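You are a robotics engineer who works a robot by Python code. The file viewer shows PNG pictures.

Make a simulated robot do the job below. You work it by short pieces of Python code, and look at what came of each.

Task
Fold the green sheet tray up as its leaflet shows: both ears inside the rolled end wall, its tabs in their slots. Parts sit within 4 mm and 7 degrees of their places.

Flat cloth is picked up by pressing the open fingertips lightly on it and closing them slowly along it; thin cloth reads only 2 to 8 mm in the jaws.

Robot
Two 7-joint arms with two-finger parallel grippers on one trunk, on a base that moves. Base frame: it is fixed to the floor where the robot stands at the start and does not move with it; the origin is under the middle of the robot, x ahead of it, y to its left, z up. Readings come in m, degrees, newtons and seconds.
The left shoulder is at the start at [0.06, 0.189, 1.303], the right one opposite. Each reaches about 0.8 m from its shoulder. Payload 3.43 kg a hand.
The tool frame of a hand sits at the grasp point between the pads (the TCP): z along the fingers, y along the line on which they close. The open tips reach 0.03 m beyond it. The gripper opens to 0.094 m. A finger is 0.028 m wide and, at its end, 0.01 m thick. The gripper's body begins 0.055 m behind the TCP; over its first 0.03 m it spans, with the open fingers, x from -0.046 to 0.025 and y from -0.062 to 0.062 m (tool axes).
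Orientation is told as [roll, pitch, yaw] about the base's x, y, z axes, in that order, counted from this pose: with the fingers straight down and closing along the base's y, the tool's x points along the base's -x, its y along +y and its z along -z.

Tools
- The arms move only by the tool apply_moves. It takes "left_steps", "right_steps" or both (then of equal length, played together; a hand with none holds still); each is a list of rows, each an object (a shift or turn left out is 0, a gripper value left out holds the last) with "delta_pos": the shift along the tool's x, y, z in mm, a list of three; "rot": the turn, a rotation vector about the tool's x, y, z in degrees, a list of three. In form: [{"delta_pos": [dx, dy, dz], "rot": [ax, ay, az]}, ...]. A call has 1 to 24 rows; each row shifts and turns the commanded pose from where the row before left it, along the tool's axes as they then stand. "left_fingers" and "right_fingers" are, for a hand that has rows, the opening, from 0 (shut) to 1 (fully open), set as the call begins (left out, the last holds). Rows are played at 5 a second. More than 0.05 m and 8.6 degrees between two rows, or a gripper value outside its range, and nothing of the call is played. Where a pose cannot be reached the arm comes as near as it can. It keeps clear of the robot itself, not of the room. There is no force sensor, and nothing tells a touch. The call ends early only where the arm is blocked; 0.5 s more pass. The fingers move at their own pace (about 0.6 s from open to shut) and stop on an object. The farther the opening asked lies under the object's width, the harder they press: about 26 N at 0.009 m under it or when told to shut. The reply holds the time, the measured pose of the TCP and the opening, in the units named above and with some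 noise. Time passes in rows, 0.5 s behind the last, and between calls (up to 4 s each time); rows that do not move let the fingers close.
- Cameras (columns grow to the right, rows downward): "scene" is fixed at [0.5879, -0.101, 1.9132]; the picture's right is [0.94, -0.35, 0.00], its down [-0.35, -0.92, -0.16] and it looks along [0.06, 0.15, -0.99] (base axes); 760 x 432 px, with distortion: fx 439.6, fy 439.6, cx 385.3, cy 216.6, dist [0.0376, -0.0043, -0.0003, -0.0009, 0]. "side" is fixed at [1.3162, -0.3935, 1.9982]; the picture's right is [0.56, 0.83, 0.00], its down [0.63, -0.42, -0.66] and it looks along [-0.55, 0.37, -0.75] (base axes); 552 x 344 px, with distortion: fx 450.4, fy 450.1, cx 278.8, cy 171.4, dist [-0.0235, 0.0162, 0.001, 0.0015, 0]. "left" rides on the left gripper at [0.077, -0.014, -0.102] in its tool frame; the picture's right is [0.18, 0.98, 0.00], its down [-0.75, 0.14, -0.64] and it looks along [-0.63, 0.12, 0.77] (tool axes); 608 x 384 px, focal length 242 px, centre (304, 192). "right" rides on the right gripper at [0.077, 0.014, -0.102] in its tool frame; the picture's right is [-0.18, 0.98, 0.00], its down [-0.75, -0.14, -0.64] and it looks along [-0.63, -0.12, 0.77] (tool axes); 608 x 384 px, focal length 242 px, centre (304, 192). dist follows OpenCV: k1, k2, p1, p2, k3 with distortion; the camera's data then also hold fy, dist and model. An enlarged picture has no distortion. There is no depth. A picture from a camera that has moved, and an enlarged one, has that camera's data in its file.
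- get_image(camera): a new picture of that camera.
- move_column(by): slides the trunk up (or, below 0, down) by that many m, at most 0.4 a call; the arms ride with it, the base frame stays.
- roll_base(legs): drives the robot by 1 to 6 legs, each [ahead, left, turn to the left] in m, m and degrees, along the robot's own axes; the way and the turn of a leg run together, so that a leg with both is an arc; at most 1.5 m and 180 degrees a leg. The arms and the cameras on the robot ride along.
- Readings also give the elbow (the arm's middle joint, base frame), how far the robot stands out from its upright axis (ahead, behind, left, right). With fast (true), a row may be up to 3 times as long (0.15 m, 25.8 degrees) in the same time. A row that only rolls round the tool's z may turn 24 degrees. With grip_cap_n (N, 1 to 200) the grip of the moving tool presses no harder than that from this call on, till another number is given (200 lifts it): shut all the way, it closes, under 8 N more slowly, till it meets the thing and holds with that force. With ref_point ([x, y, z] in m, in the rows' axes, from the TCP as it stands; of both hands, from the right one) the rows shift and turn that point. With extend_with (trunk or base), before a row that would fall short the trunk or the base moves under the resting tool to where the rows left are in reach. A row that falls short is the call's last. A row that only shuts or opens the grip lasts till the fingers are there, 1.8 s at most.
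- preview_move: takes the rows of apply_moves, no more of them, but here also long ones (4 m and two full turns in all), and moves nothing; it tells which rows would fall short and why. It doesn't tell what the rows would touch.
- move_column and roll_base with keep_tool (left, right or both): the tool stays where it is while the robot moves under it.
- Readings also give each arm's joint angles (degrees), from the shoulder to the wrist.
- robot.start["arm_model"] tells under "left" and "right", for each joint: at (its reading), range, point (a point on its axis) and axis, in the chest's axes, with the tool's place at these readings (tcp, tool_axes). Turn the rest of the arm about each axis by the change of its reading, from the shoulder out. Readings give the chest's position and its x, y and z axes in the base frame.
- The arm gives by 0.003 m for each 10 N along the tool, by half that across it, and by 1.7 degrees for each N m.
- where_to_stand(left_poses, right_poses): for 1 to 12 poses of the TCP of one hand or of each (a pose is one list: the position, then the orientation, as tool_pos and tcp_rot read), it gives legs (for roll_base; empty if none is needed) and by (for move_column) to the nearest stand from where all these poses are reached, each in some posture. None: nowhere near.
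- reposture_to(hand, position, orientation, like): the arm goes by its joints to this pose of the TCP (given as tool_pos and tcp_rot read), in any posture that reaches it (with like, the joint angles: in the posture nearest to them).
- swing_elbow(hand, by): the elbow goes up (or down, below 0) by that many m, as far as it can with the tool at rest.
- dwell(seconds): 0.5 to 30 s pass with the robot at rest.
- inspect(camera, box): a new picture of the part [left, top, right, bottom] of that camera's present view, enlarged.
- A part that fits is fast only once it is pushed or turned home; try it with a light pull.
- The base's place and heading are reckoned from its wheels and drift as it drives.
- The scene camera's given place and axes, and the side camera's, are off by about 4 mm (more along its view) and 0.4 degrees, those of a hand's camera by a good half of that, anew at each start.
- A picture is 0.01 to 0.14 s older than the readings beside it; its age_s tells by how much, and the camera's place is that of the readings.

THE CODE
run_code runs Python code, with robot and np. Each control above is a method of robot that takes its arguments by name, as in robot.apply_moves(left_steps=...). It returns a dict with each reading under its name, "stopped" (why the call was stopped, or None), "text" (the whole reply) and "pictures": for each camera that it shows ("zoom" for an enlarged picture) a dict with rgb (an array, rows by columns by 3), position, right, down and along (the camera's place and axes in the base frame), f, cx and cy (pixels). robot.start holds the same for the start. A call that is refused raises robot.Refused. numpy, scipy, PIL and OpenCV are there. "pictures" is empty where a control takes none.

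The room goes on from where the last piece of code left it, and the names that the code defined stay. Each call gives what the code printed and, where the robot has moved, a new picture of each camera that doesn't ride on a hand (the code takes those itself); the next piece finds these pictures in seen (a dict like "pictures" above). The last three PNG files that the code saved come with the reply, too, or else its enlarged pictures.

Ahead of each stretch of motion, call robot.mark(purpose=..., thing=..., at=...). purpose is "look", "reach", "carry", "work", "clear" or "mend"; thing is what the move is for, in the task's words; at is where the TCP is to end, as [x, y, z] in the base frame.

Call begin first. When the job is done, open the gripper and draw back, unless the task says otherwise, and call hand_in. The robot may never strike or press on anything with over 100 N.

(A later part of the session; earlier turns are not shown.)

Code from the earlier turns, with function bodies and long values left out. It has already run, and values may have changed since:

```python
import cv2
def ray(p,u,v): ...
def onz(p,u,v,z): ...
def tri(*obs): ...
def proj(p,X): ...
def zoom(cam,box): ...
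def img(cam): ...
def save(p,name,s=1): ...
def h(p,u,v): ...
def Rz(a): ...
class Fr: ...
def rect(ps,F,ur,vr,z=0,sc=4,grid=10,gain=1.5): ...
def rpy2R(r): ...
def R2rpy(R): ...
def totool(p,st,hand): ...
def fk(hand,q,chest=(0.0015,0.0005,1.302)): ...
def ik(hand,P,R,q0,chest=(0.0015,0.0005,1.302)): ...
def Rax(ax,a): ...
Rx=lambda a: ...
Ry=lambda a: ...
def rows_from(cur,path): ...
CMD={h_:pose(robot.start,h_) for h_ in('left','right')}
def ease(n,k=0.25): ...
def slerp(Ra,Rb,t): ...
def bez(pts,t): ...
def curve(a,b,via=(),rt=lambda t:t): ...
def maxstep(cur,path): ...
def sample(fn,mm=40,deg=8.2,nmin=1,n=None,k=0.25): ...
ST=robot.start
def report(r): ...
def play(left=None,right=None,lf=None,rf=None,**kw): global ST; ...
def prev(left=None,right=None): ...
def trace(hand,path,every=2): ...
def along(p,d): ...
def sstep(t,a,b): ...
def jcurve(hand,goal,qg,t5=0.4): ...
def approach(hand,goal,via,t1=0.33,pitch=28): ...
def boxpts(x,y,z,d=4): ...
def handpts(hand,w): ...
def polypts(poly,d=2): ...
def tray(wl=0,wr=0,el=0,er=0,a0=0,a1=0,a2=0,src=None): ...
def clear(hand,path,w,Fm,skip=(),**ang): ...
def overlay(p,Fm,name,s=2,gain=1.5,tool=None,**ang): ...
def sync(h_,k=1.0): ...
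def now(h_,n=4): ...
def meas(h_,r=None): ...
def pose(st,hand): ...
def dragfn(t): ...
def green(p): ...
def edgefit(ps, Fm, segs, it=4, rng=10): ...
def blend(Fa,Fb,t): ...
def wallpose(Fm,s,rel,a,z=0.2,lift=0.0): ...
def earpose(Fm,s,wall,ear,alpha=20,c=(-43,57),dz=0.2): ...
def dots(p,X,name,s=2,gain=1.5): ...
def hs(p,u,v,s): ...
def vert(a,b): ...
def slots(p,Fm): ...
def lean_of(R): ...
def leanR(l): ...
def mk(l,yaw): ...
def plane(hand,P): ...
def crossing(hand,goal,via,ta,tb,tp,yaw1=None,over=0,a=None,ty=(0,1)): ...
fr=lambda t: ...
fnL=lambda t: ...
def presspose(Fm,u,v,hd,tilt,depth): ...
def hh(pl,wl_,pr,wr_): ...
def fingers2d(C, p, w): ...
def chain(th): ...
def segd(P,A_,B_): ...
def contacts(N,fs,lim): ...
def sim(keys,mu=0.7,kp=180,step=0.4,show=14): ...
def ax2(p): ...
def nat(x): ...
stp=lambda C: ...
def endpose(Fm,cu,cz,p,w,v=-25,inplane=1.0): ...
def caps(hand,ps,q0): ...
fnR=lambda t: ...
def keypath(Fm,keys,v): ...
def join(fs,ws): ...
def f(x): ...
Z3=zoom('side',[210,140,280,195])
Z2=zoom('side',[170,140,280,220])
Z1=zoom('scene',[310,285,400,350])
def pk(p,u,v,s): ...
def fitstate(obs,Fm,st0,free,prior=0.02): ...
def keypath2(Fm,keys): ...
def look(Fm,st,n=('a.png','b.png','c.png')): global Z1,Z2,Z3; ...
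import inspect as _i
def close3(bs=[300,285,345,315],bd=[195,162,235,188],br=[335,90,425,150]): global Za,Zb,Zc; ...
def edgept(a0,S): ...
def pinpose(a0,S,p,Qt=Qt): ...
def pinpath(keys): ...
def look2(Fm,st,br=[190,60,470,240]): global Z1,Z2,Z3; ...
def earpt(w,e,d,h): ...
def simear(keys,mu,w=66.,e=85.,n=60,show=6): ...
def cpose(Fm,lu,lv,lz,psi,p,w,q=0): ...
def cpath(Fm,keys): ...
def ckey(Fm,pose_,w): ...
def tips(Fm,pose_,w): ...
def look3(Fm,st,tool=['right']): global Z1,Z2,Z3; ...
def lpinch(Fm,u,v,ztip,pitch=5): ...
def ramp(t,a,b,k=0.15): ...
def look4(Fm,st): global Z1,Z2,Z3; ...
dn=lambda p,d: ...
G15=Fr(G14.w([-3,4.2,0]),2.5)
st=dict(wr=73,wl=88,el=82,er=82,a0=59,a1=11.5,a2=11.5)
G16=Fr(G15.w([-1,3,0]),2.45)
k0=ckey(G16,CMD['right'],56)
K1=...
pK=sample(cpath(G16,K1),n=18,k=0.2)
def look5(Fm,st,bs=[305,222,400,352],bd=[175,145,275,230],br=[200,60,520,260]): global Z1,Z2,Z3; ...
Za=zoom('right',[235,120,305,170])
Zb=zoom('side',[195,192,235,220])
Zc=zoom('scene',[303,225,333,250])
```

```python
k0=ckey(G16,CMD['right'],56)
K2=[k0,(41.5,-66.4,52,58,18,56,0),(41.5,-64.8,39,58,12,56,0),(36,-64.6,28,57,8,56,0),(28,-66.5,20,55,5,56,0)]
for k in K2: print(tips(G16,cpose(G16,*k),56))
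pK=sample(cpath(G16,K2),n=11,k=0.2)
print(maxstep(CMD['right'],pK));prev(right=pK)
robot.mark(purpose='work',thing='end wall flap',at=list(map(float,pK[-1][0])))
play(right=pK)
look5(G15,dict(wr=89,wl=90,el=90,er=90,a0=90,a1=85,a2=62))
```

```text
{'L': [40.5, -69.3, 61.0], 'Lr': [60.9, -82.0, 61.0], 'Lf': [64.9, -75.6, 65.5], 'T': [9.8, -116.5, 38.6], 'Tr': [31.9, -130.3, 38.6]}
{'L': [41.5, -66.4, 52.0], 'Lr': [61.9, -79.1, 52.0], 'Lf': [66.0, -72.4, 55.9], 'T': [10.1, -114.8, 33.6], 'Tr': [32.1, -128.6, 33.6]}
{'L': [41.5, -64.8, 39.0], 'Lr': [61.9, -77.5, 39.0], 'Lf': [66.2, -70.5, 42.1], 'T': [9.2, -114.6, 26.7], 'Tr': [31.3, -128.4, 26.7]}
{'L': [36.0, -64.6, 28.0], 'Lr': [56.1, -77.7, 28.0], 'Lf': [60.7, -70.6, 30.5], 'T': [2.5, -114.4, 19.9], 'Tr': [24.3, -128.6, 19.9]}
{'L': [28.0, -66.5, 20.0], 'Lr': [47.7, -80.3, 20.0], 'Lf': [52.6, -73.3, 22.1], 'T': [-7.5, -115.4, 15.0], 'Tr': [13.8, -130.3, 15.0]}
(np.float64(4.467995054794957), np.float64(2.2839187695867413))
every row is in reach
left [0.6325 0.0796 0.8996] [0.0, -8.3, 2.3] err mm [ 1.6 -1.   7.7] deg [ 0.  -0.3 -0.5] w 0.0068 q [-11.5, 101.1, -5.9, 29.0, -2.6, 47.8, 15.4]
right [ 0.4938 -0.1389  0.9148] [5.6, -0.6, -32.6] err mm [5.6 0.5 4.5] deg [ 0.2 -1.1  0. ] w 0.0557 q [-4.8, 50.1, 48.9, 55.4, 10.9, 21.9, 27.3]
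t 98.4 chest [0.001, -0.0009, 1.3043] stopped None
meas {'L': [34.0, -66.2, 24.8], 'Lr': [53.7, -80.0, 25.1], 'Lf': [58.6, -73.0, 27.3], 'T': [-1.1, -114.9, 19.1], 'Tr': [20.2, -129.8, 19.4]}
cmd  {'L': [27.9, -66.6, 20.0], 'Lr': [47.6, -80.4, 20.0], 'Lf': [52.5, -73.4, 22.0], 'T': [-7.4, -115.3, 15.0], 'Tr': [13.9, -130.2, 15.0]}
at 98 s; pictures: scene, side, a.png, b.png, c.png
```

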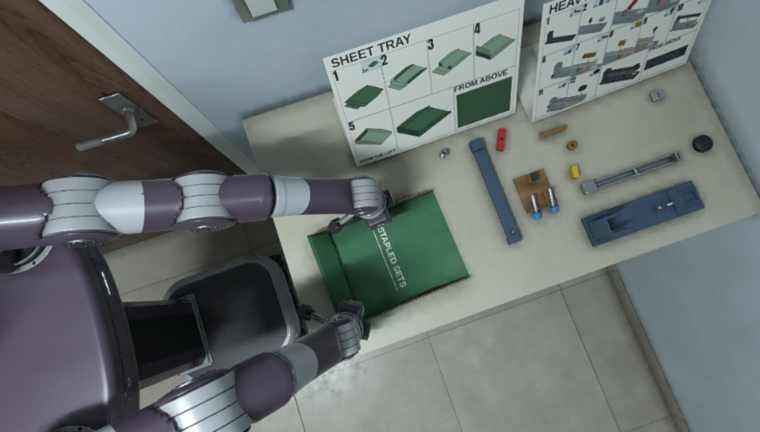

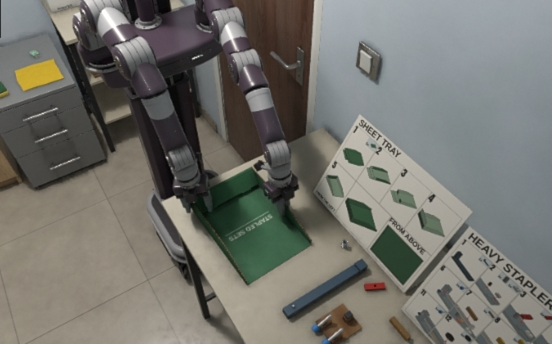

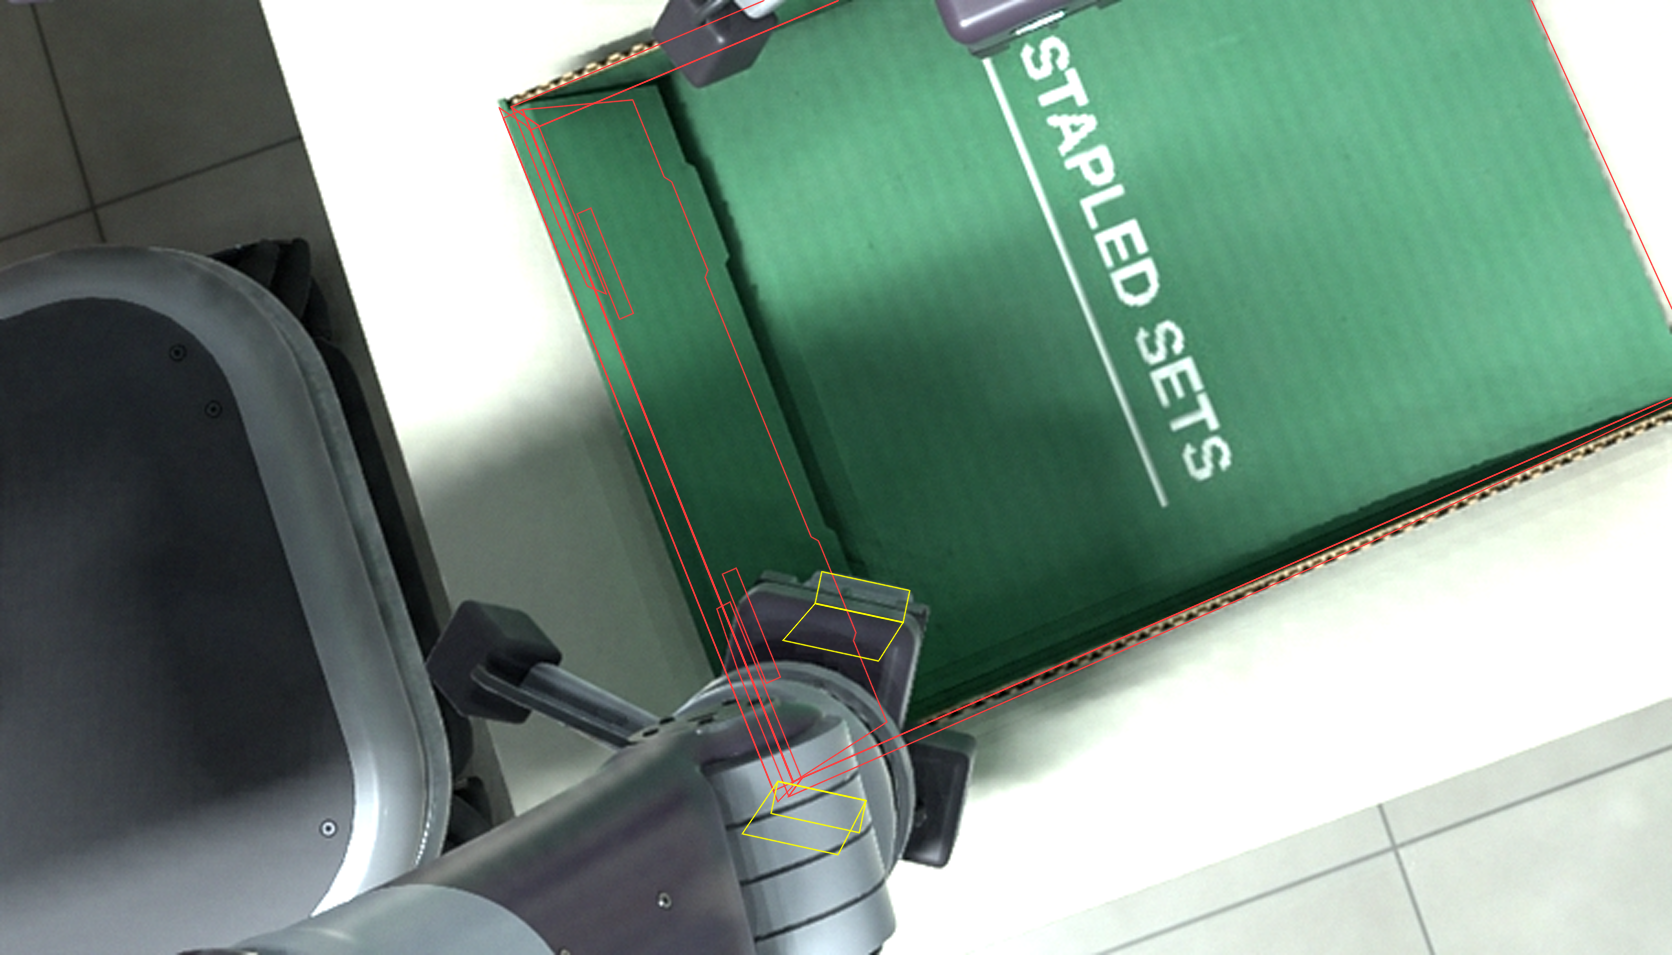

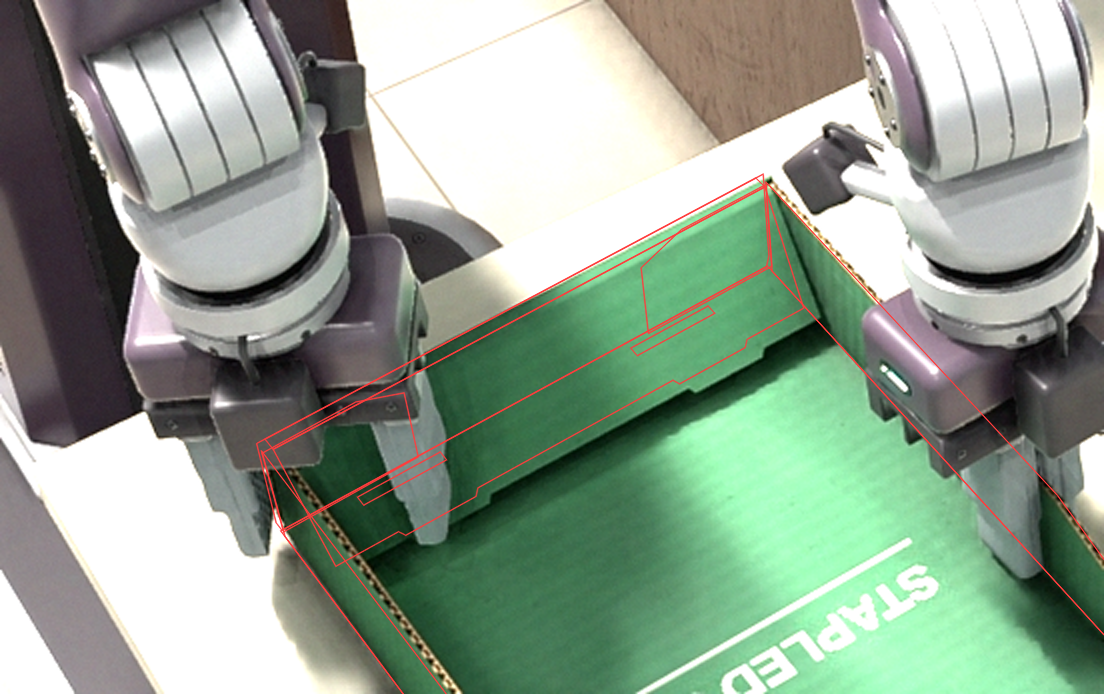

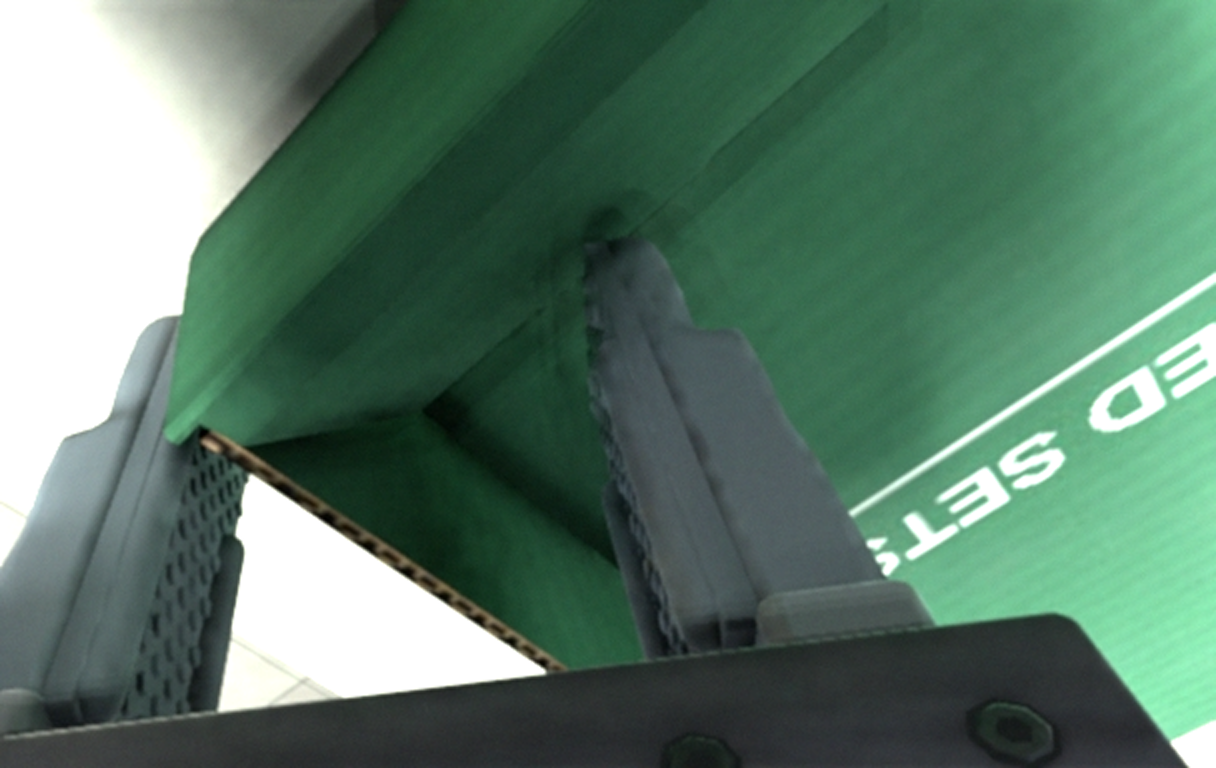

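```python
G17=Fr(G16.w([-1.9,1.8,0]),1.5);G17c=Fr(G15.w([-1.9,1.8,0]),1.55)
k0=ckey(G17,CMD['right'],56);print(np.round(k0,1),tips(G17,meas('right'),56))
p1=sample(cpath(G17,[k0,(31.5,-69,20,35,4,56,0),(31.5,-69,20,14,3,56,0)]),n=7,k=0.2)
p2=sample(cpath(G17,[(29,-69.5,20,14,3,46,0),(31.5,-69,20,0,1,46,0)]),n=3,k=0.2)
print(maxstep(CMD['right'],p1+p2),hh(CMD['left'],7,p2[-1],50));prev(right=p1+p2)
robot.mark(purpose='work',thing='end wall flap',at=list(map(float,p2[-1][0])))
play(right=p1);play(right=p2,rf=46)
def look6(Fc,Fr_,st,bs=[300,222,400,352],bd=[175,145,275,230],br=[170,0,520,240]):
    global Z1,Z2,Z3
    Z1=zoom('scene',bs);Z2=zoom('side',bd);Z3=zoom('right',br)
    overlay(Z1,Fc,'a.png',s=2.2,gain=2.0,tool=['right'],**st);overlay(Z2,Fc,'b.png',s=2,gain=2.5,**st);overlay(Z3,None,'c.png',s=2,gain=2.6,**st)
    print('meas',tips(Fr_,meas('right'),ST['right_gripper_width']*1000));print('cmd ',tips(Fr_,CMD['right'],ST['right_gripper_width']*1000))
look6(G17c,G17,dict(wr=89,wl=90,el=90,er=90,a0=90,a1=88,a2=50))
```

```text
[ 31.  -67.8  20.   56.    5.   56.    0. ] {'L': [37.1, -67.3, 24.8], 'Lr': [57.0, -80.7, 25.1], 'Lf': [61.8, -73.7, 27.3], 'T': [2.6, -116.8, 19.0], 'Tr': [24.2, -131.4, 19.4]}
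(np.float64(4.153756714373496), np.float64(7.017526323441986)) 51
every row is in reach
left [0.6344 0.081  0.8994] [0.1, -8.3, 1.5] err mm [3.5 0.4 7.6] deg [ 0.  -0.5 -1.2] w 0.0092 q [-11.3, 101.8, -6.4, 28.2, -2.5, 48.2, 14.4]
right [ 0.4673 -0.1265  0.9118] [3.0, -0.5, -71.0] err mm [-1.5 -0.   0.5] deg [-0.6 -0.2  3.4] w 0.0584 q [-8.9, 48.3, 48.4, 62.6, -0.3, 17.6, 80.3]
t 100.2 chest [0.0013, -0.0009, 1.3042] stopped None
left [0.6383 0.079  0.9013] [-0.1, -8.5, 1.4] err mm [ 7.4 -1.5  9.5] deg [-0.3 -0.8 -1.4] w 0.0116 q [-11.4, 103.5, -7.6, 26.1, -2.2, 49.4, 14.1]
right [ 0.4618 -0.1156  0.9134] [3.0, -0.5, -77.0] err mm [-9.   3.5  0.8] deg [-0.2 -2.  11.6] w 0.0579 q [-10.6, 47.6, 48.8, 63.7, -0.9, 16.9, 88.4]
t 101.3 chest [0.0027, -0.0003, 1.3055] stopped None
meas {'L': [26.6, -59.2, 22.0], 'Lr': [31.4, -82.7, 22.1], 'Lf': [39.8, -81.0, 23.9], 'T': [-34.8, -70.7, 19.0], 'Tr': [-29.6, -96.2, 19.2]}
cmd  {'L': [37.4, -69.0, 20.1], 'Lr': [37.4, -93.0, 20.1], 'Lf': [46.1, -93.0, 21.6], 'T': [-25.0, -68.0, 19.3], 'Tr': [-25.0, -94.0, 19.3]}
at 102 s; pictures: scene, side, a.png, b.png, c.png
```

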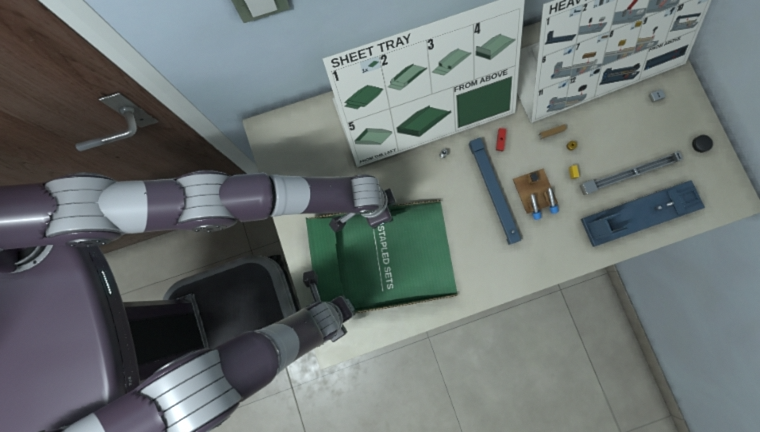

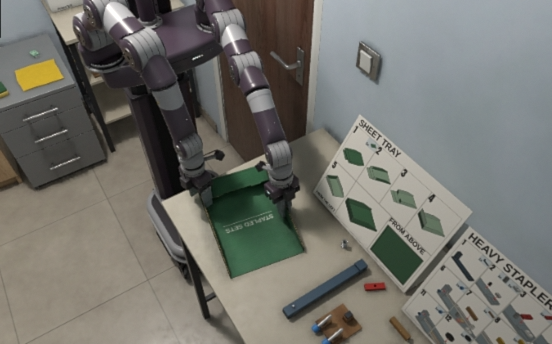

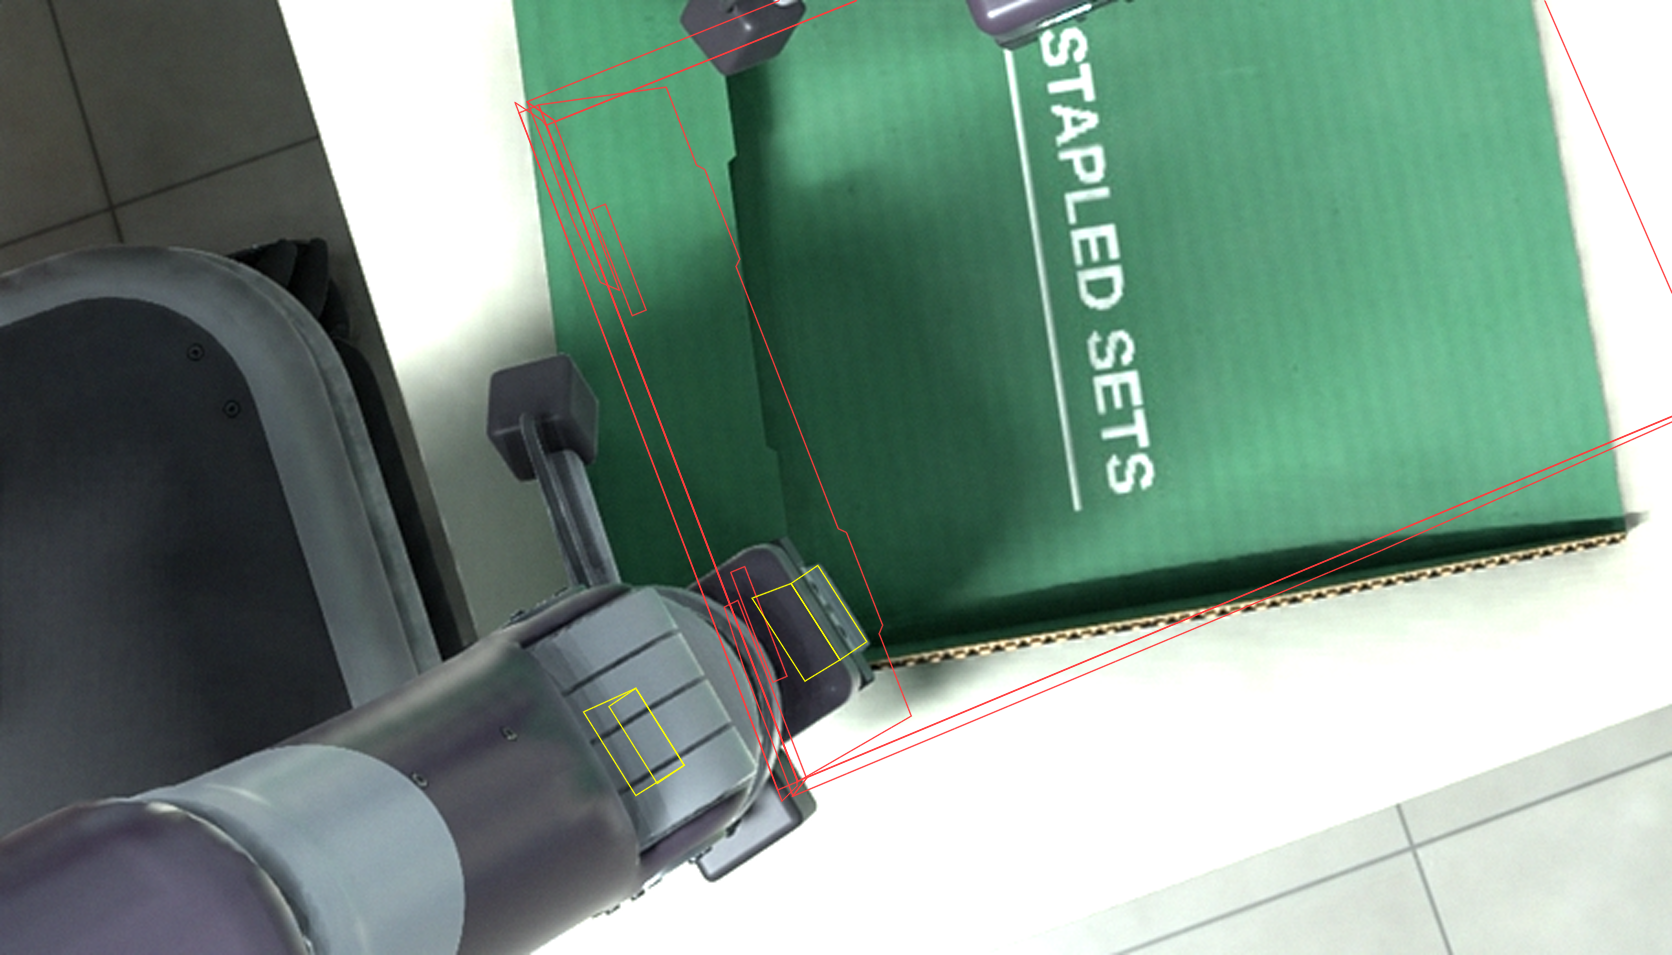

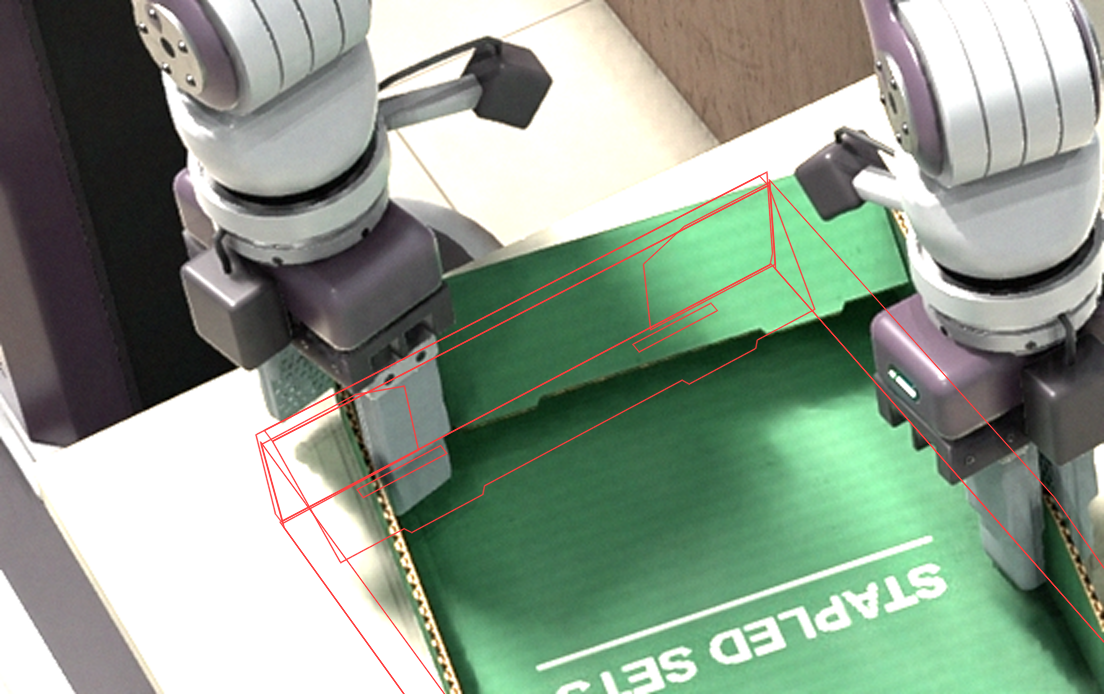

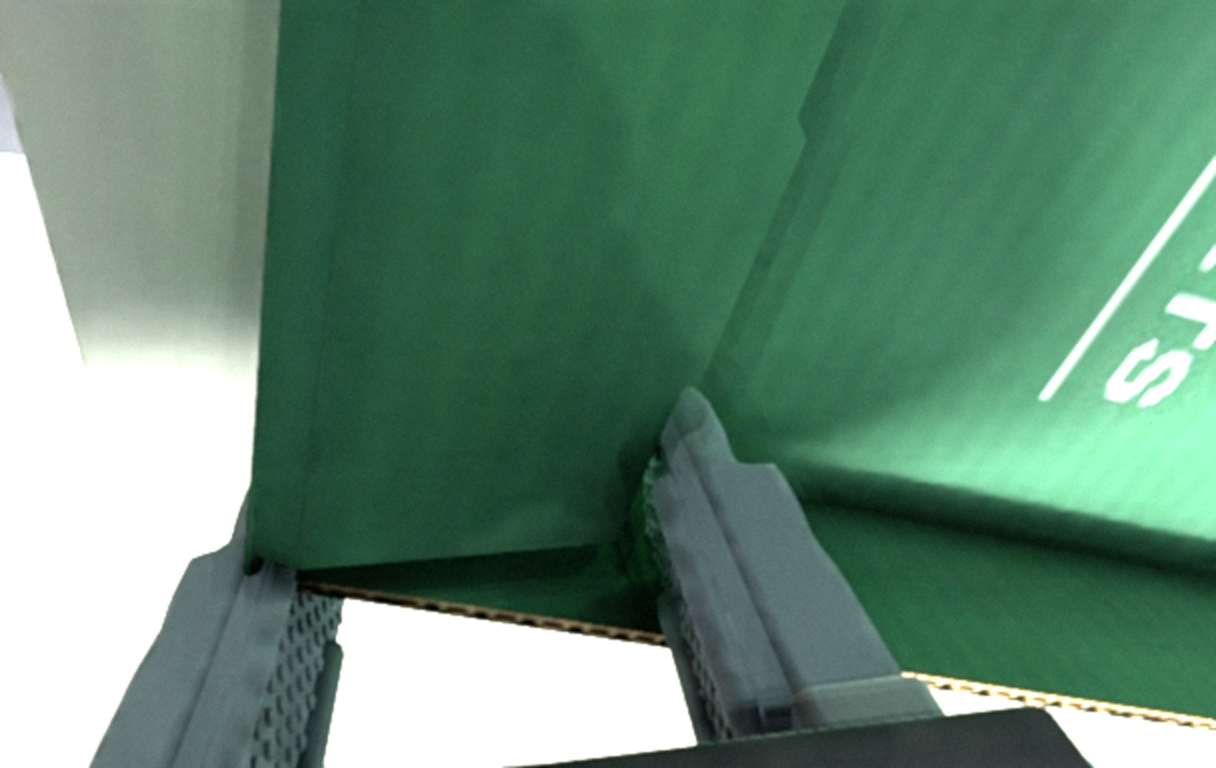

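```python
Za=zoom('scene',[295,195,465,320]);Zb=zoom('side',[195,160,315,285]);Zc=zoom('right',[200,100,460,250])
gl=meas('left')[0]
def rotabout(Fm,c,d,sh=(0,0)):
    o=c+Rz(d)@(Fm.o-c);o[2]=Fm.o[2];return Fr(o+[sh[0]/1000,sh[1]/1000,0],Fm.yaw+d)
G18c=rotabout(G17c,G17c.w([171,112.5,0]),-14.3,(6,-1))
st=dict(wr=88,wl=88,el=90,er=90,a0=90,a1=85,a2=25)
overlay(Za,G18c,'a.png',s=2.2,gain=2.0,tool=['right'],**st);overlay(Zb,G18c,'b.png',s=2.6,gain=2.5,**st);overlay(Zc,None,'c.png',s=2,gain=3.2)
print(G18c.o,G18c.yaw,ST['text'][:1500])
```

```text
[0.4464 0.0029 0.8617] -12.75 time: 101.3
left_tool_pos: [0.6375, 0.0797, 0.8985]
left_tcp_rot: [-0.1, -8.5, 1.4]
left_gripper_width: 0.0116
left_joint angles: [-11.4, 103.5, -7.6, 26.1, -2.2, 49.4, 14.1]
left_elbow: [0.3636, 0.1254, 1.2169]
right_tool_pos: [0.4608, -0.115, 0.9115]
right_tcp_rot: [3.0, -0.5, -77.0]
right_gripper_width: 0.0579
right_joint angles: [-10.6, 47.6, 48.8, 63.7, -0.9, 16.9, 88.4]
right_elbow: [0.3291, -0.1396, 1.3592]
right joints allow a turn about the tool's z of: [70.0, -270.0]
trunk travel left (down, up): [-0.875, 0.115]
robot x, y, heading: [0.0018, 0.0012, 0.2]
stands out: [0.674, 0.23, 0.266, 0.265]
chest position: [0.0027, -0.0003, 1.3055]
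chest axes: [[1.0, 0.0001, -0.0013], [-0.0001, 1.0, -0.0003], [0.0013, 0.0003, 1.0]]
at 102 s; pictures: a.png, b.png, c.png
```

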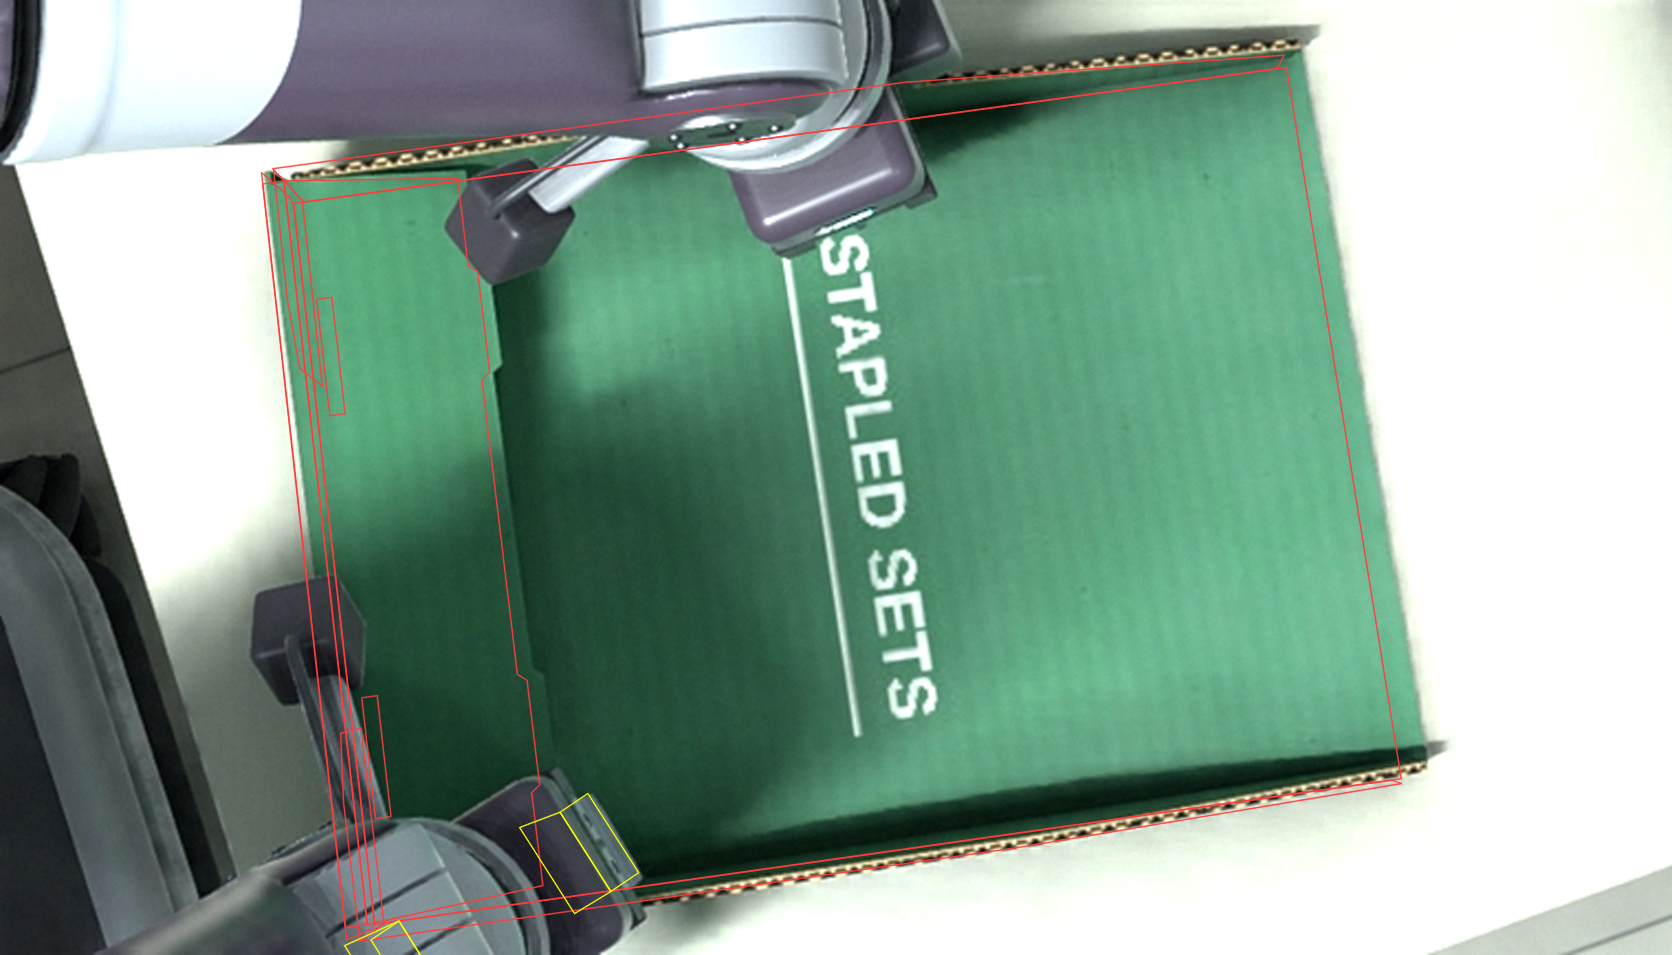

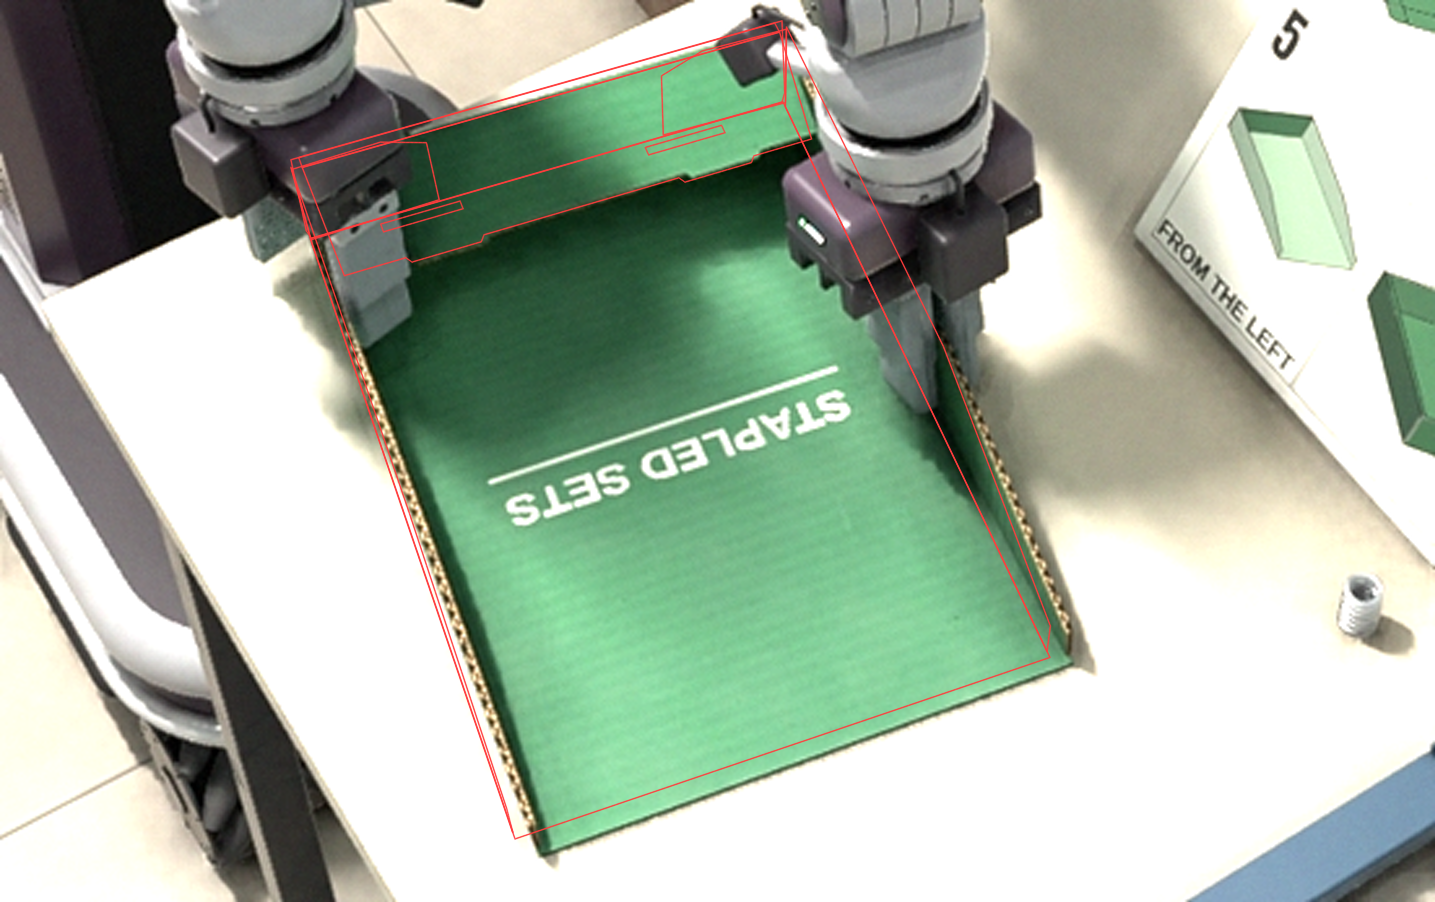

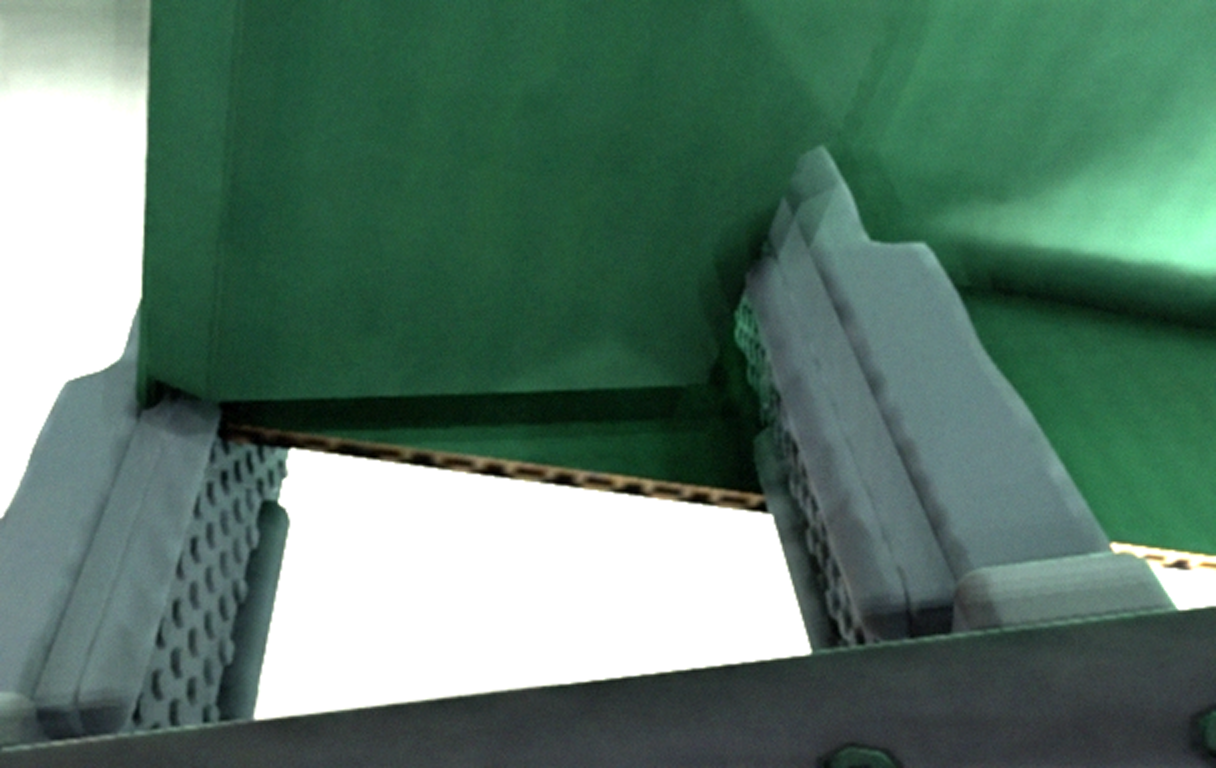

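```python
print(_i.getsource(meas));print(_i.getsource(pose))
G18c=Fr(G18c.w([5.5,0,0]),-12.05);G18=Fr(G18c.w([-1,3,0]),-12.05)
mr=meas('right');ml=meas('left');print(tips(G18,mr,57.9),np.round(ckey(G18,mr,57.9),1),G18.l(ml[0]))
Rg=(mr[0]+[-0.001,0,-0.002],Rz(-1.0)@mr[1])
Lq=(np.r_[ml[0][:2],CMD['left'][0][2]]+[-0.001,0,0],Rz(-12.05-2.8)@CMD['left'][1])
pr=sample(curve(CMD['right'],Rg),n=4);pl=sample(curve(CMD['left'],Lq),n=4)
robot.mark(purpose='mend',thing='sheet tray',at=list(map(float,Rg[0])))
play(left=pl,right=pr)
def look7(Fc,Fr_,st,br=[200,100,460,250]):
    global Z1,Z2,Z3
    Z1=zoom('scene',[295,195,465,325]);Z2=zoom('side',[195,150,315,265]);Z3=zoom('right',br)
    overlay(Z1,Fc,'a.png',s=2.2,gain=2.0,tool=['right'],**st);overlay(Z2,Fc,'b.png',s=2.4,gain=2.5,**st);overlay(Z3,None,'c.png',s=2,gain=3.0,**st)
    print('meas',tips(Fr_,meas('right'),ST['right_gripper_width']*1000));print('cmd ',tips(Fr_,CMD['right'],ST['right_gripper_width']*1000))
look7(G18c,G18,st)
```

```text
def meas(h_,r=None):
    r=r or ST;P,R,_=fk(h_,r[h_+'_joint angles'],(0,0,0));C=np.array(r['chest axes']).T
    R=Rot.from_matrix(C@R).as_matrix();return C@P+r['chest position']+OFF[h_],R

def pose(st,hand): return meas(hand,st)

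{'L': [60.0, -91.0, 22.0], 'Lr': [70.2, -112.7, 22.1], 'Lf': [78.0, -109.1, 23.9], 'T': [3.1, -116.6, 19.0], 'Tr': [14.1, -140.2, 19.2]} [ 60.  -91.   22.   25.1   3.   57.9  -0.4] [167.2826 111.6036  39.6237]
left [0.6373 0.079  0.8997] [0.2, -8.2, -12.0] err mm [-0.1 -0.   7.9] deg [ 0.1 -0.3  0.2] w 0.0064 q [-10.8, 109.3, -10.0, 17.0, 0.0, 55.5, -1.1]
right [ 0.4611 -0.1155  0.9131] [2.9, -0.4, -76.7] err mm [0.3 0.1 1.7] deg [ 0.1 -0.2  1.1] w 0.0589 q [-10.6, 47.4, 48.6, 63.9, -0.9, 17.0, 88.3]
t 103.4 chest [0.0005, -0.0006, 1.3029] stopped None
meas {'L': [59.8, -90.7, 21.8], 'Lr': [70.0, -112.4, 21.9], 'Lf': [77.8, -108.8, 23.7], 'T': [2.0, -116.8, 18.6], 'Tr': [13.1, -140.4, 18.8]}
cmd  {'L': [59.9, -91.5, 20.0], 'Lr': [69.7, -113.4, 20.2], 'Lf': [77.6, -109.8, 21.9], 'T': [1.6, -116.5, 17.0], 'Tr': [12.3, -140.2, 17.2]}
at 103 s; pictures: scene, side, a.png, b.png, c.png
```

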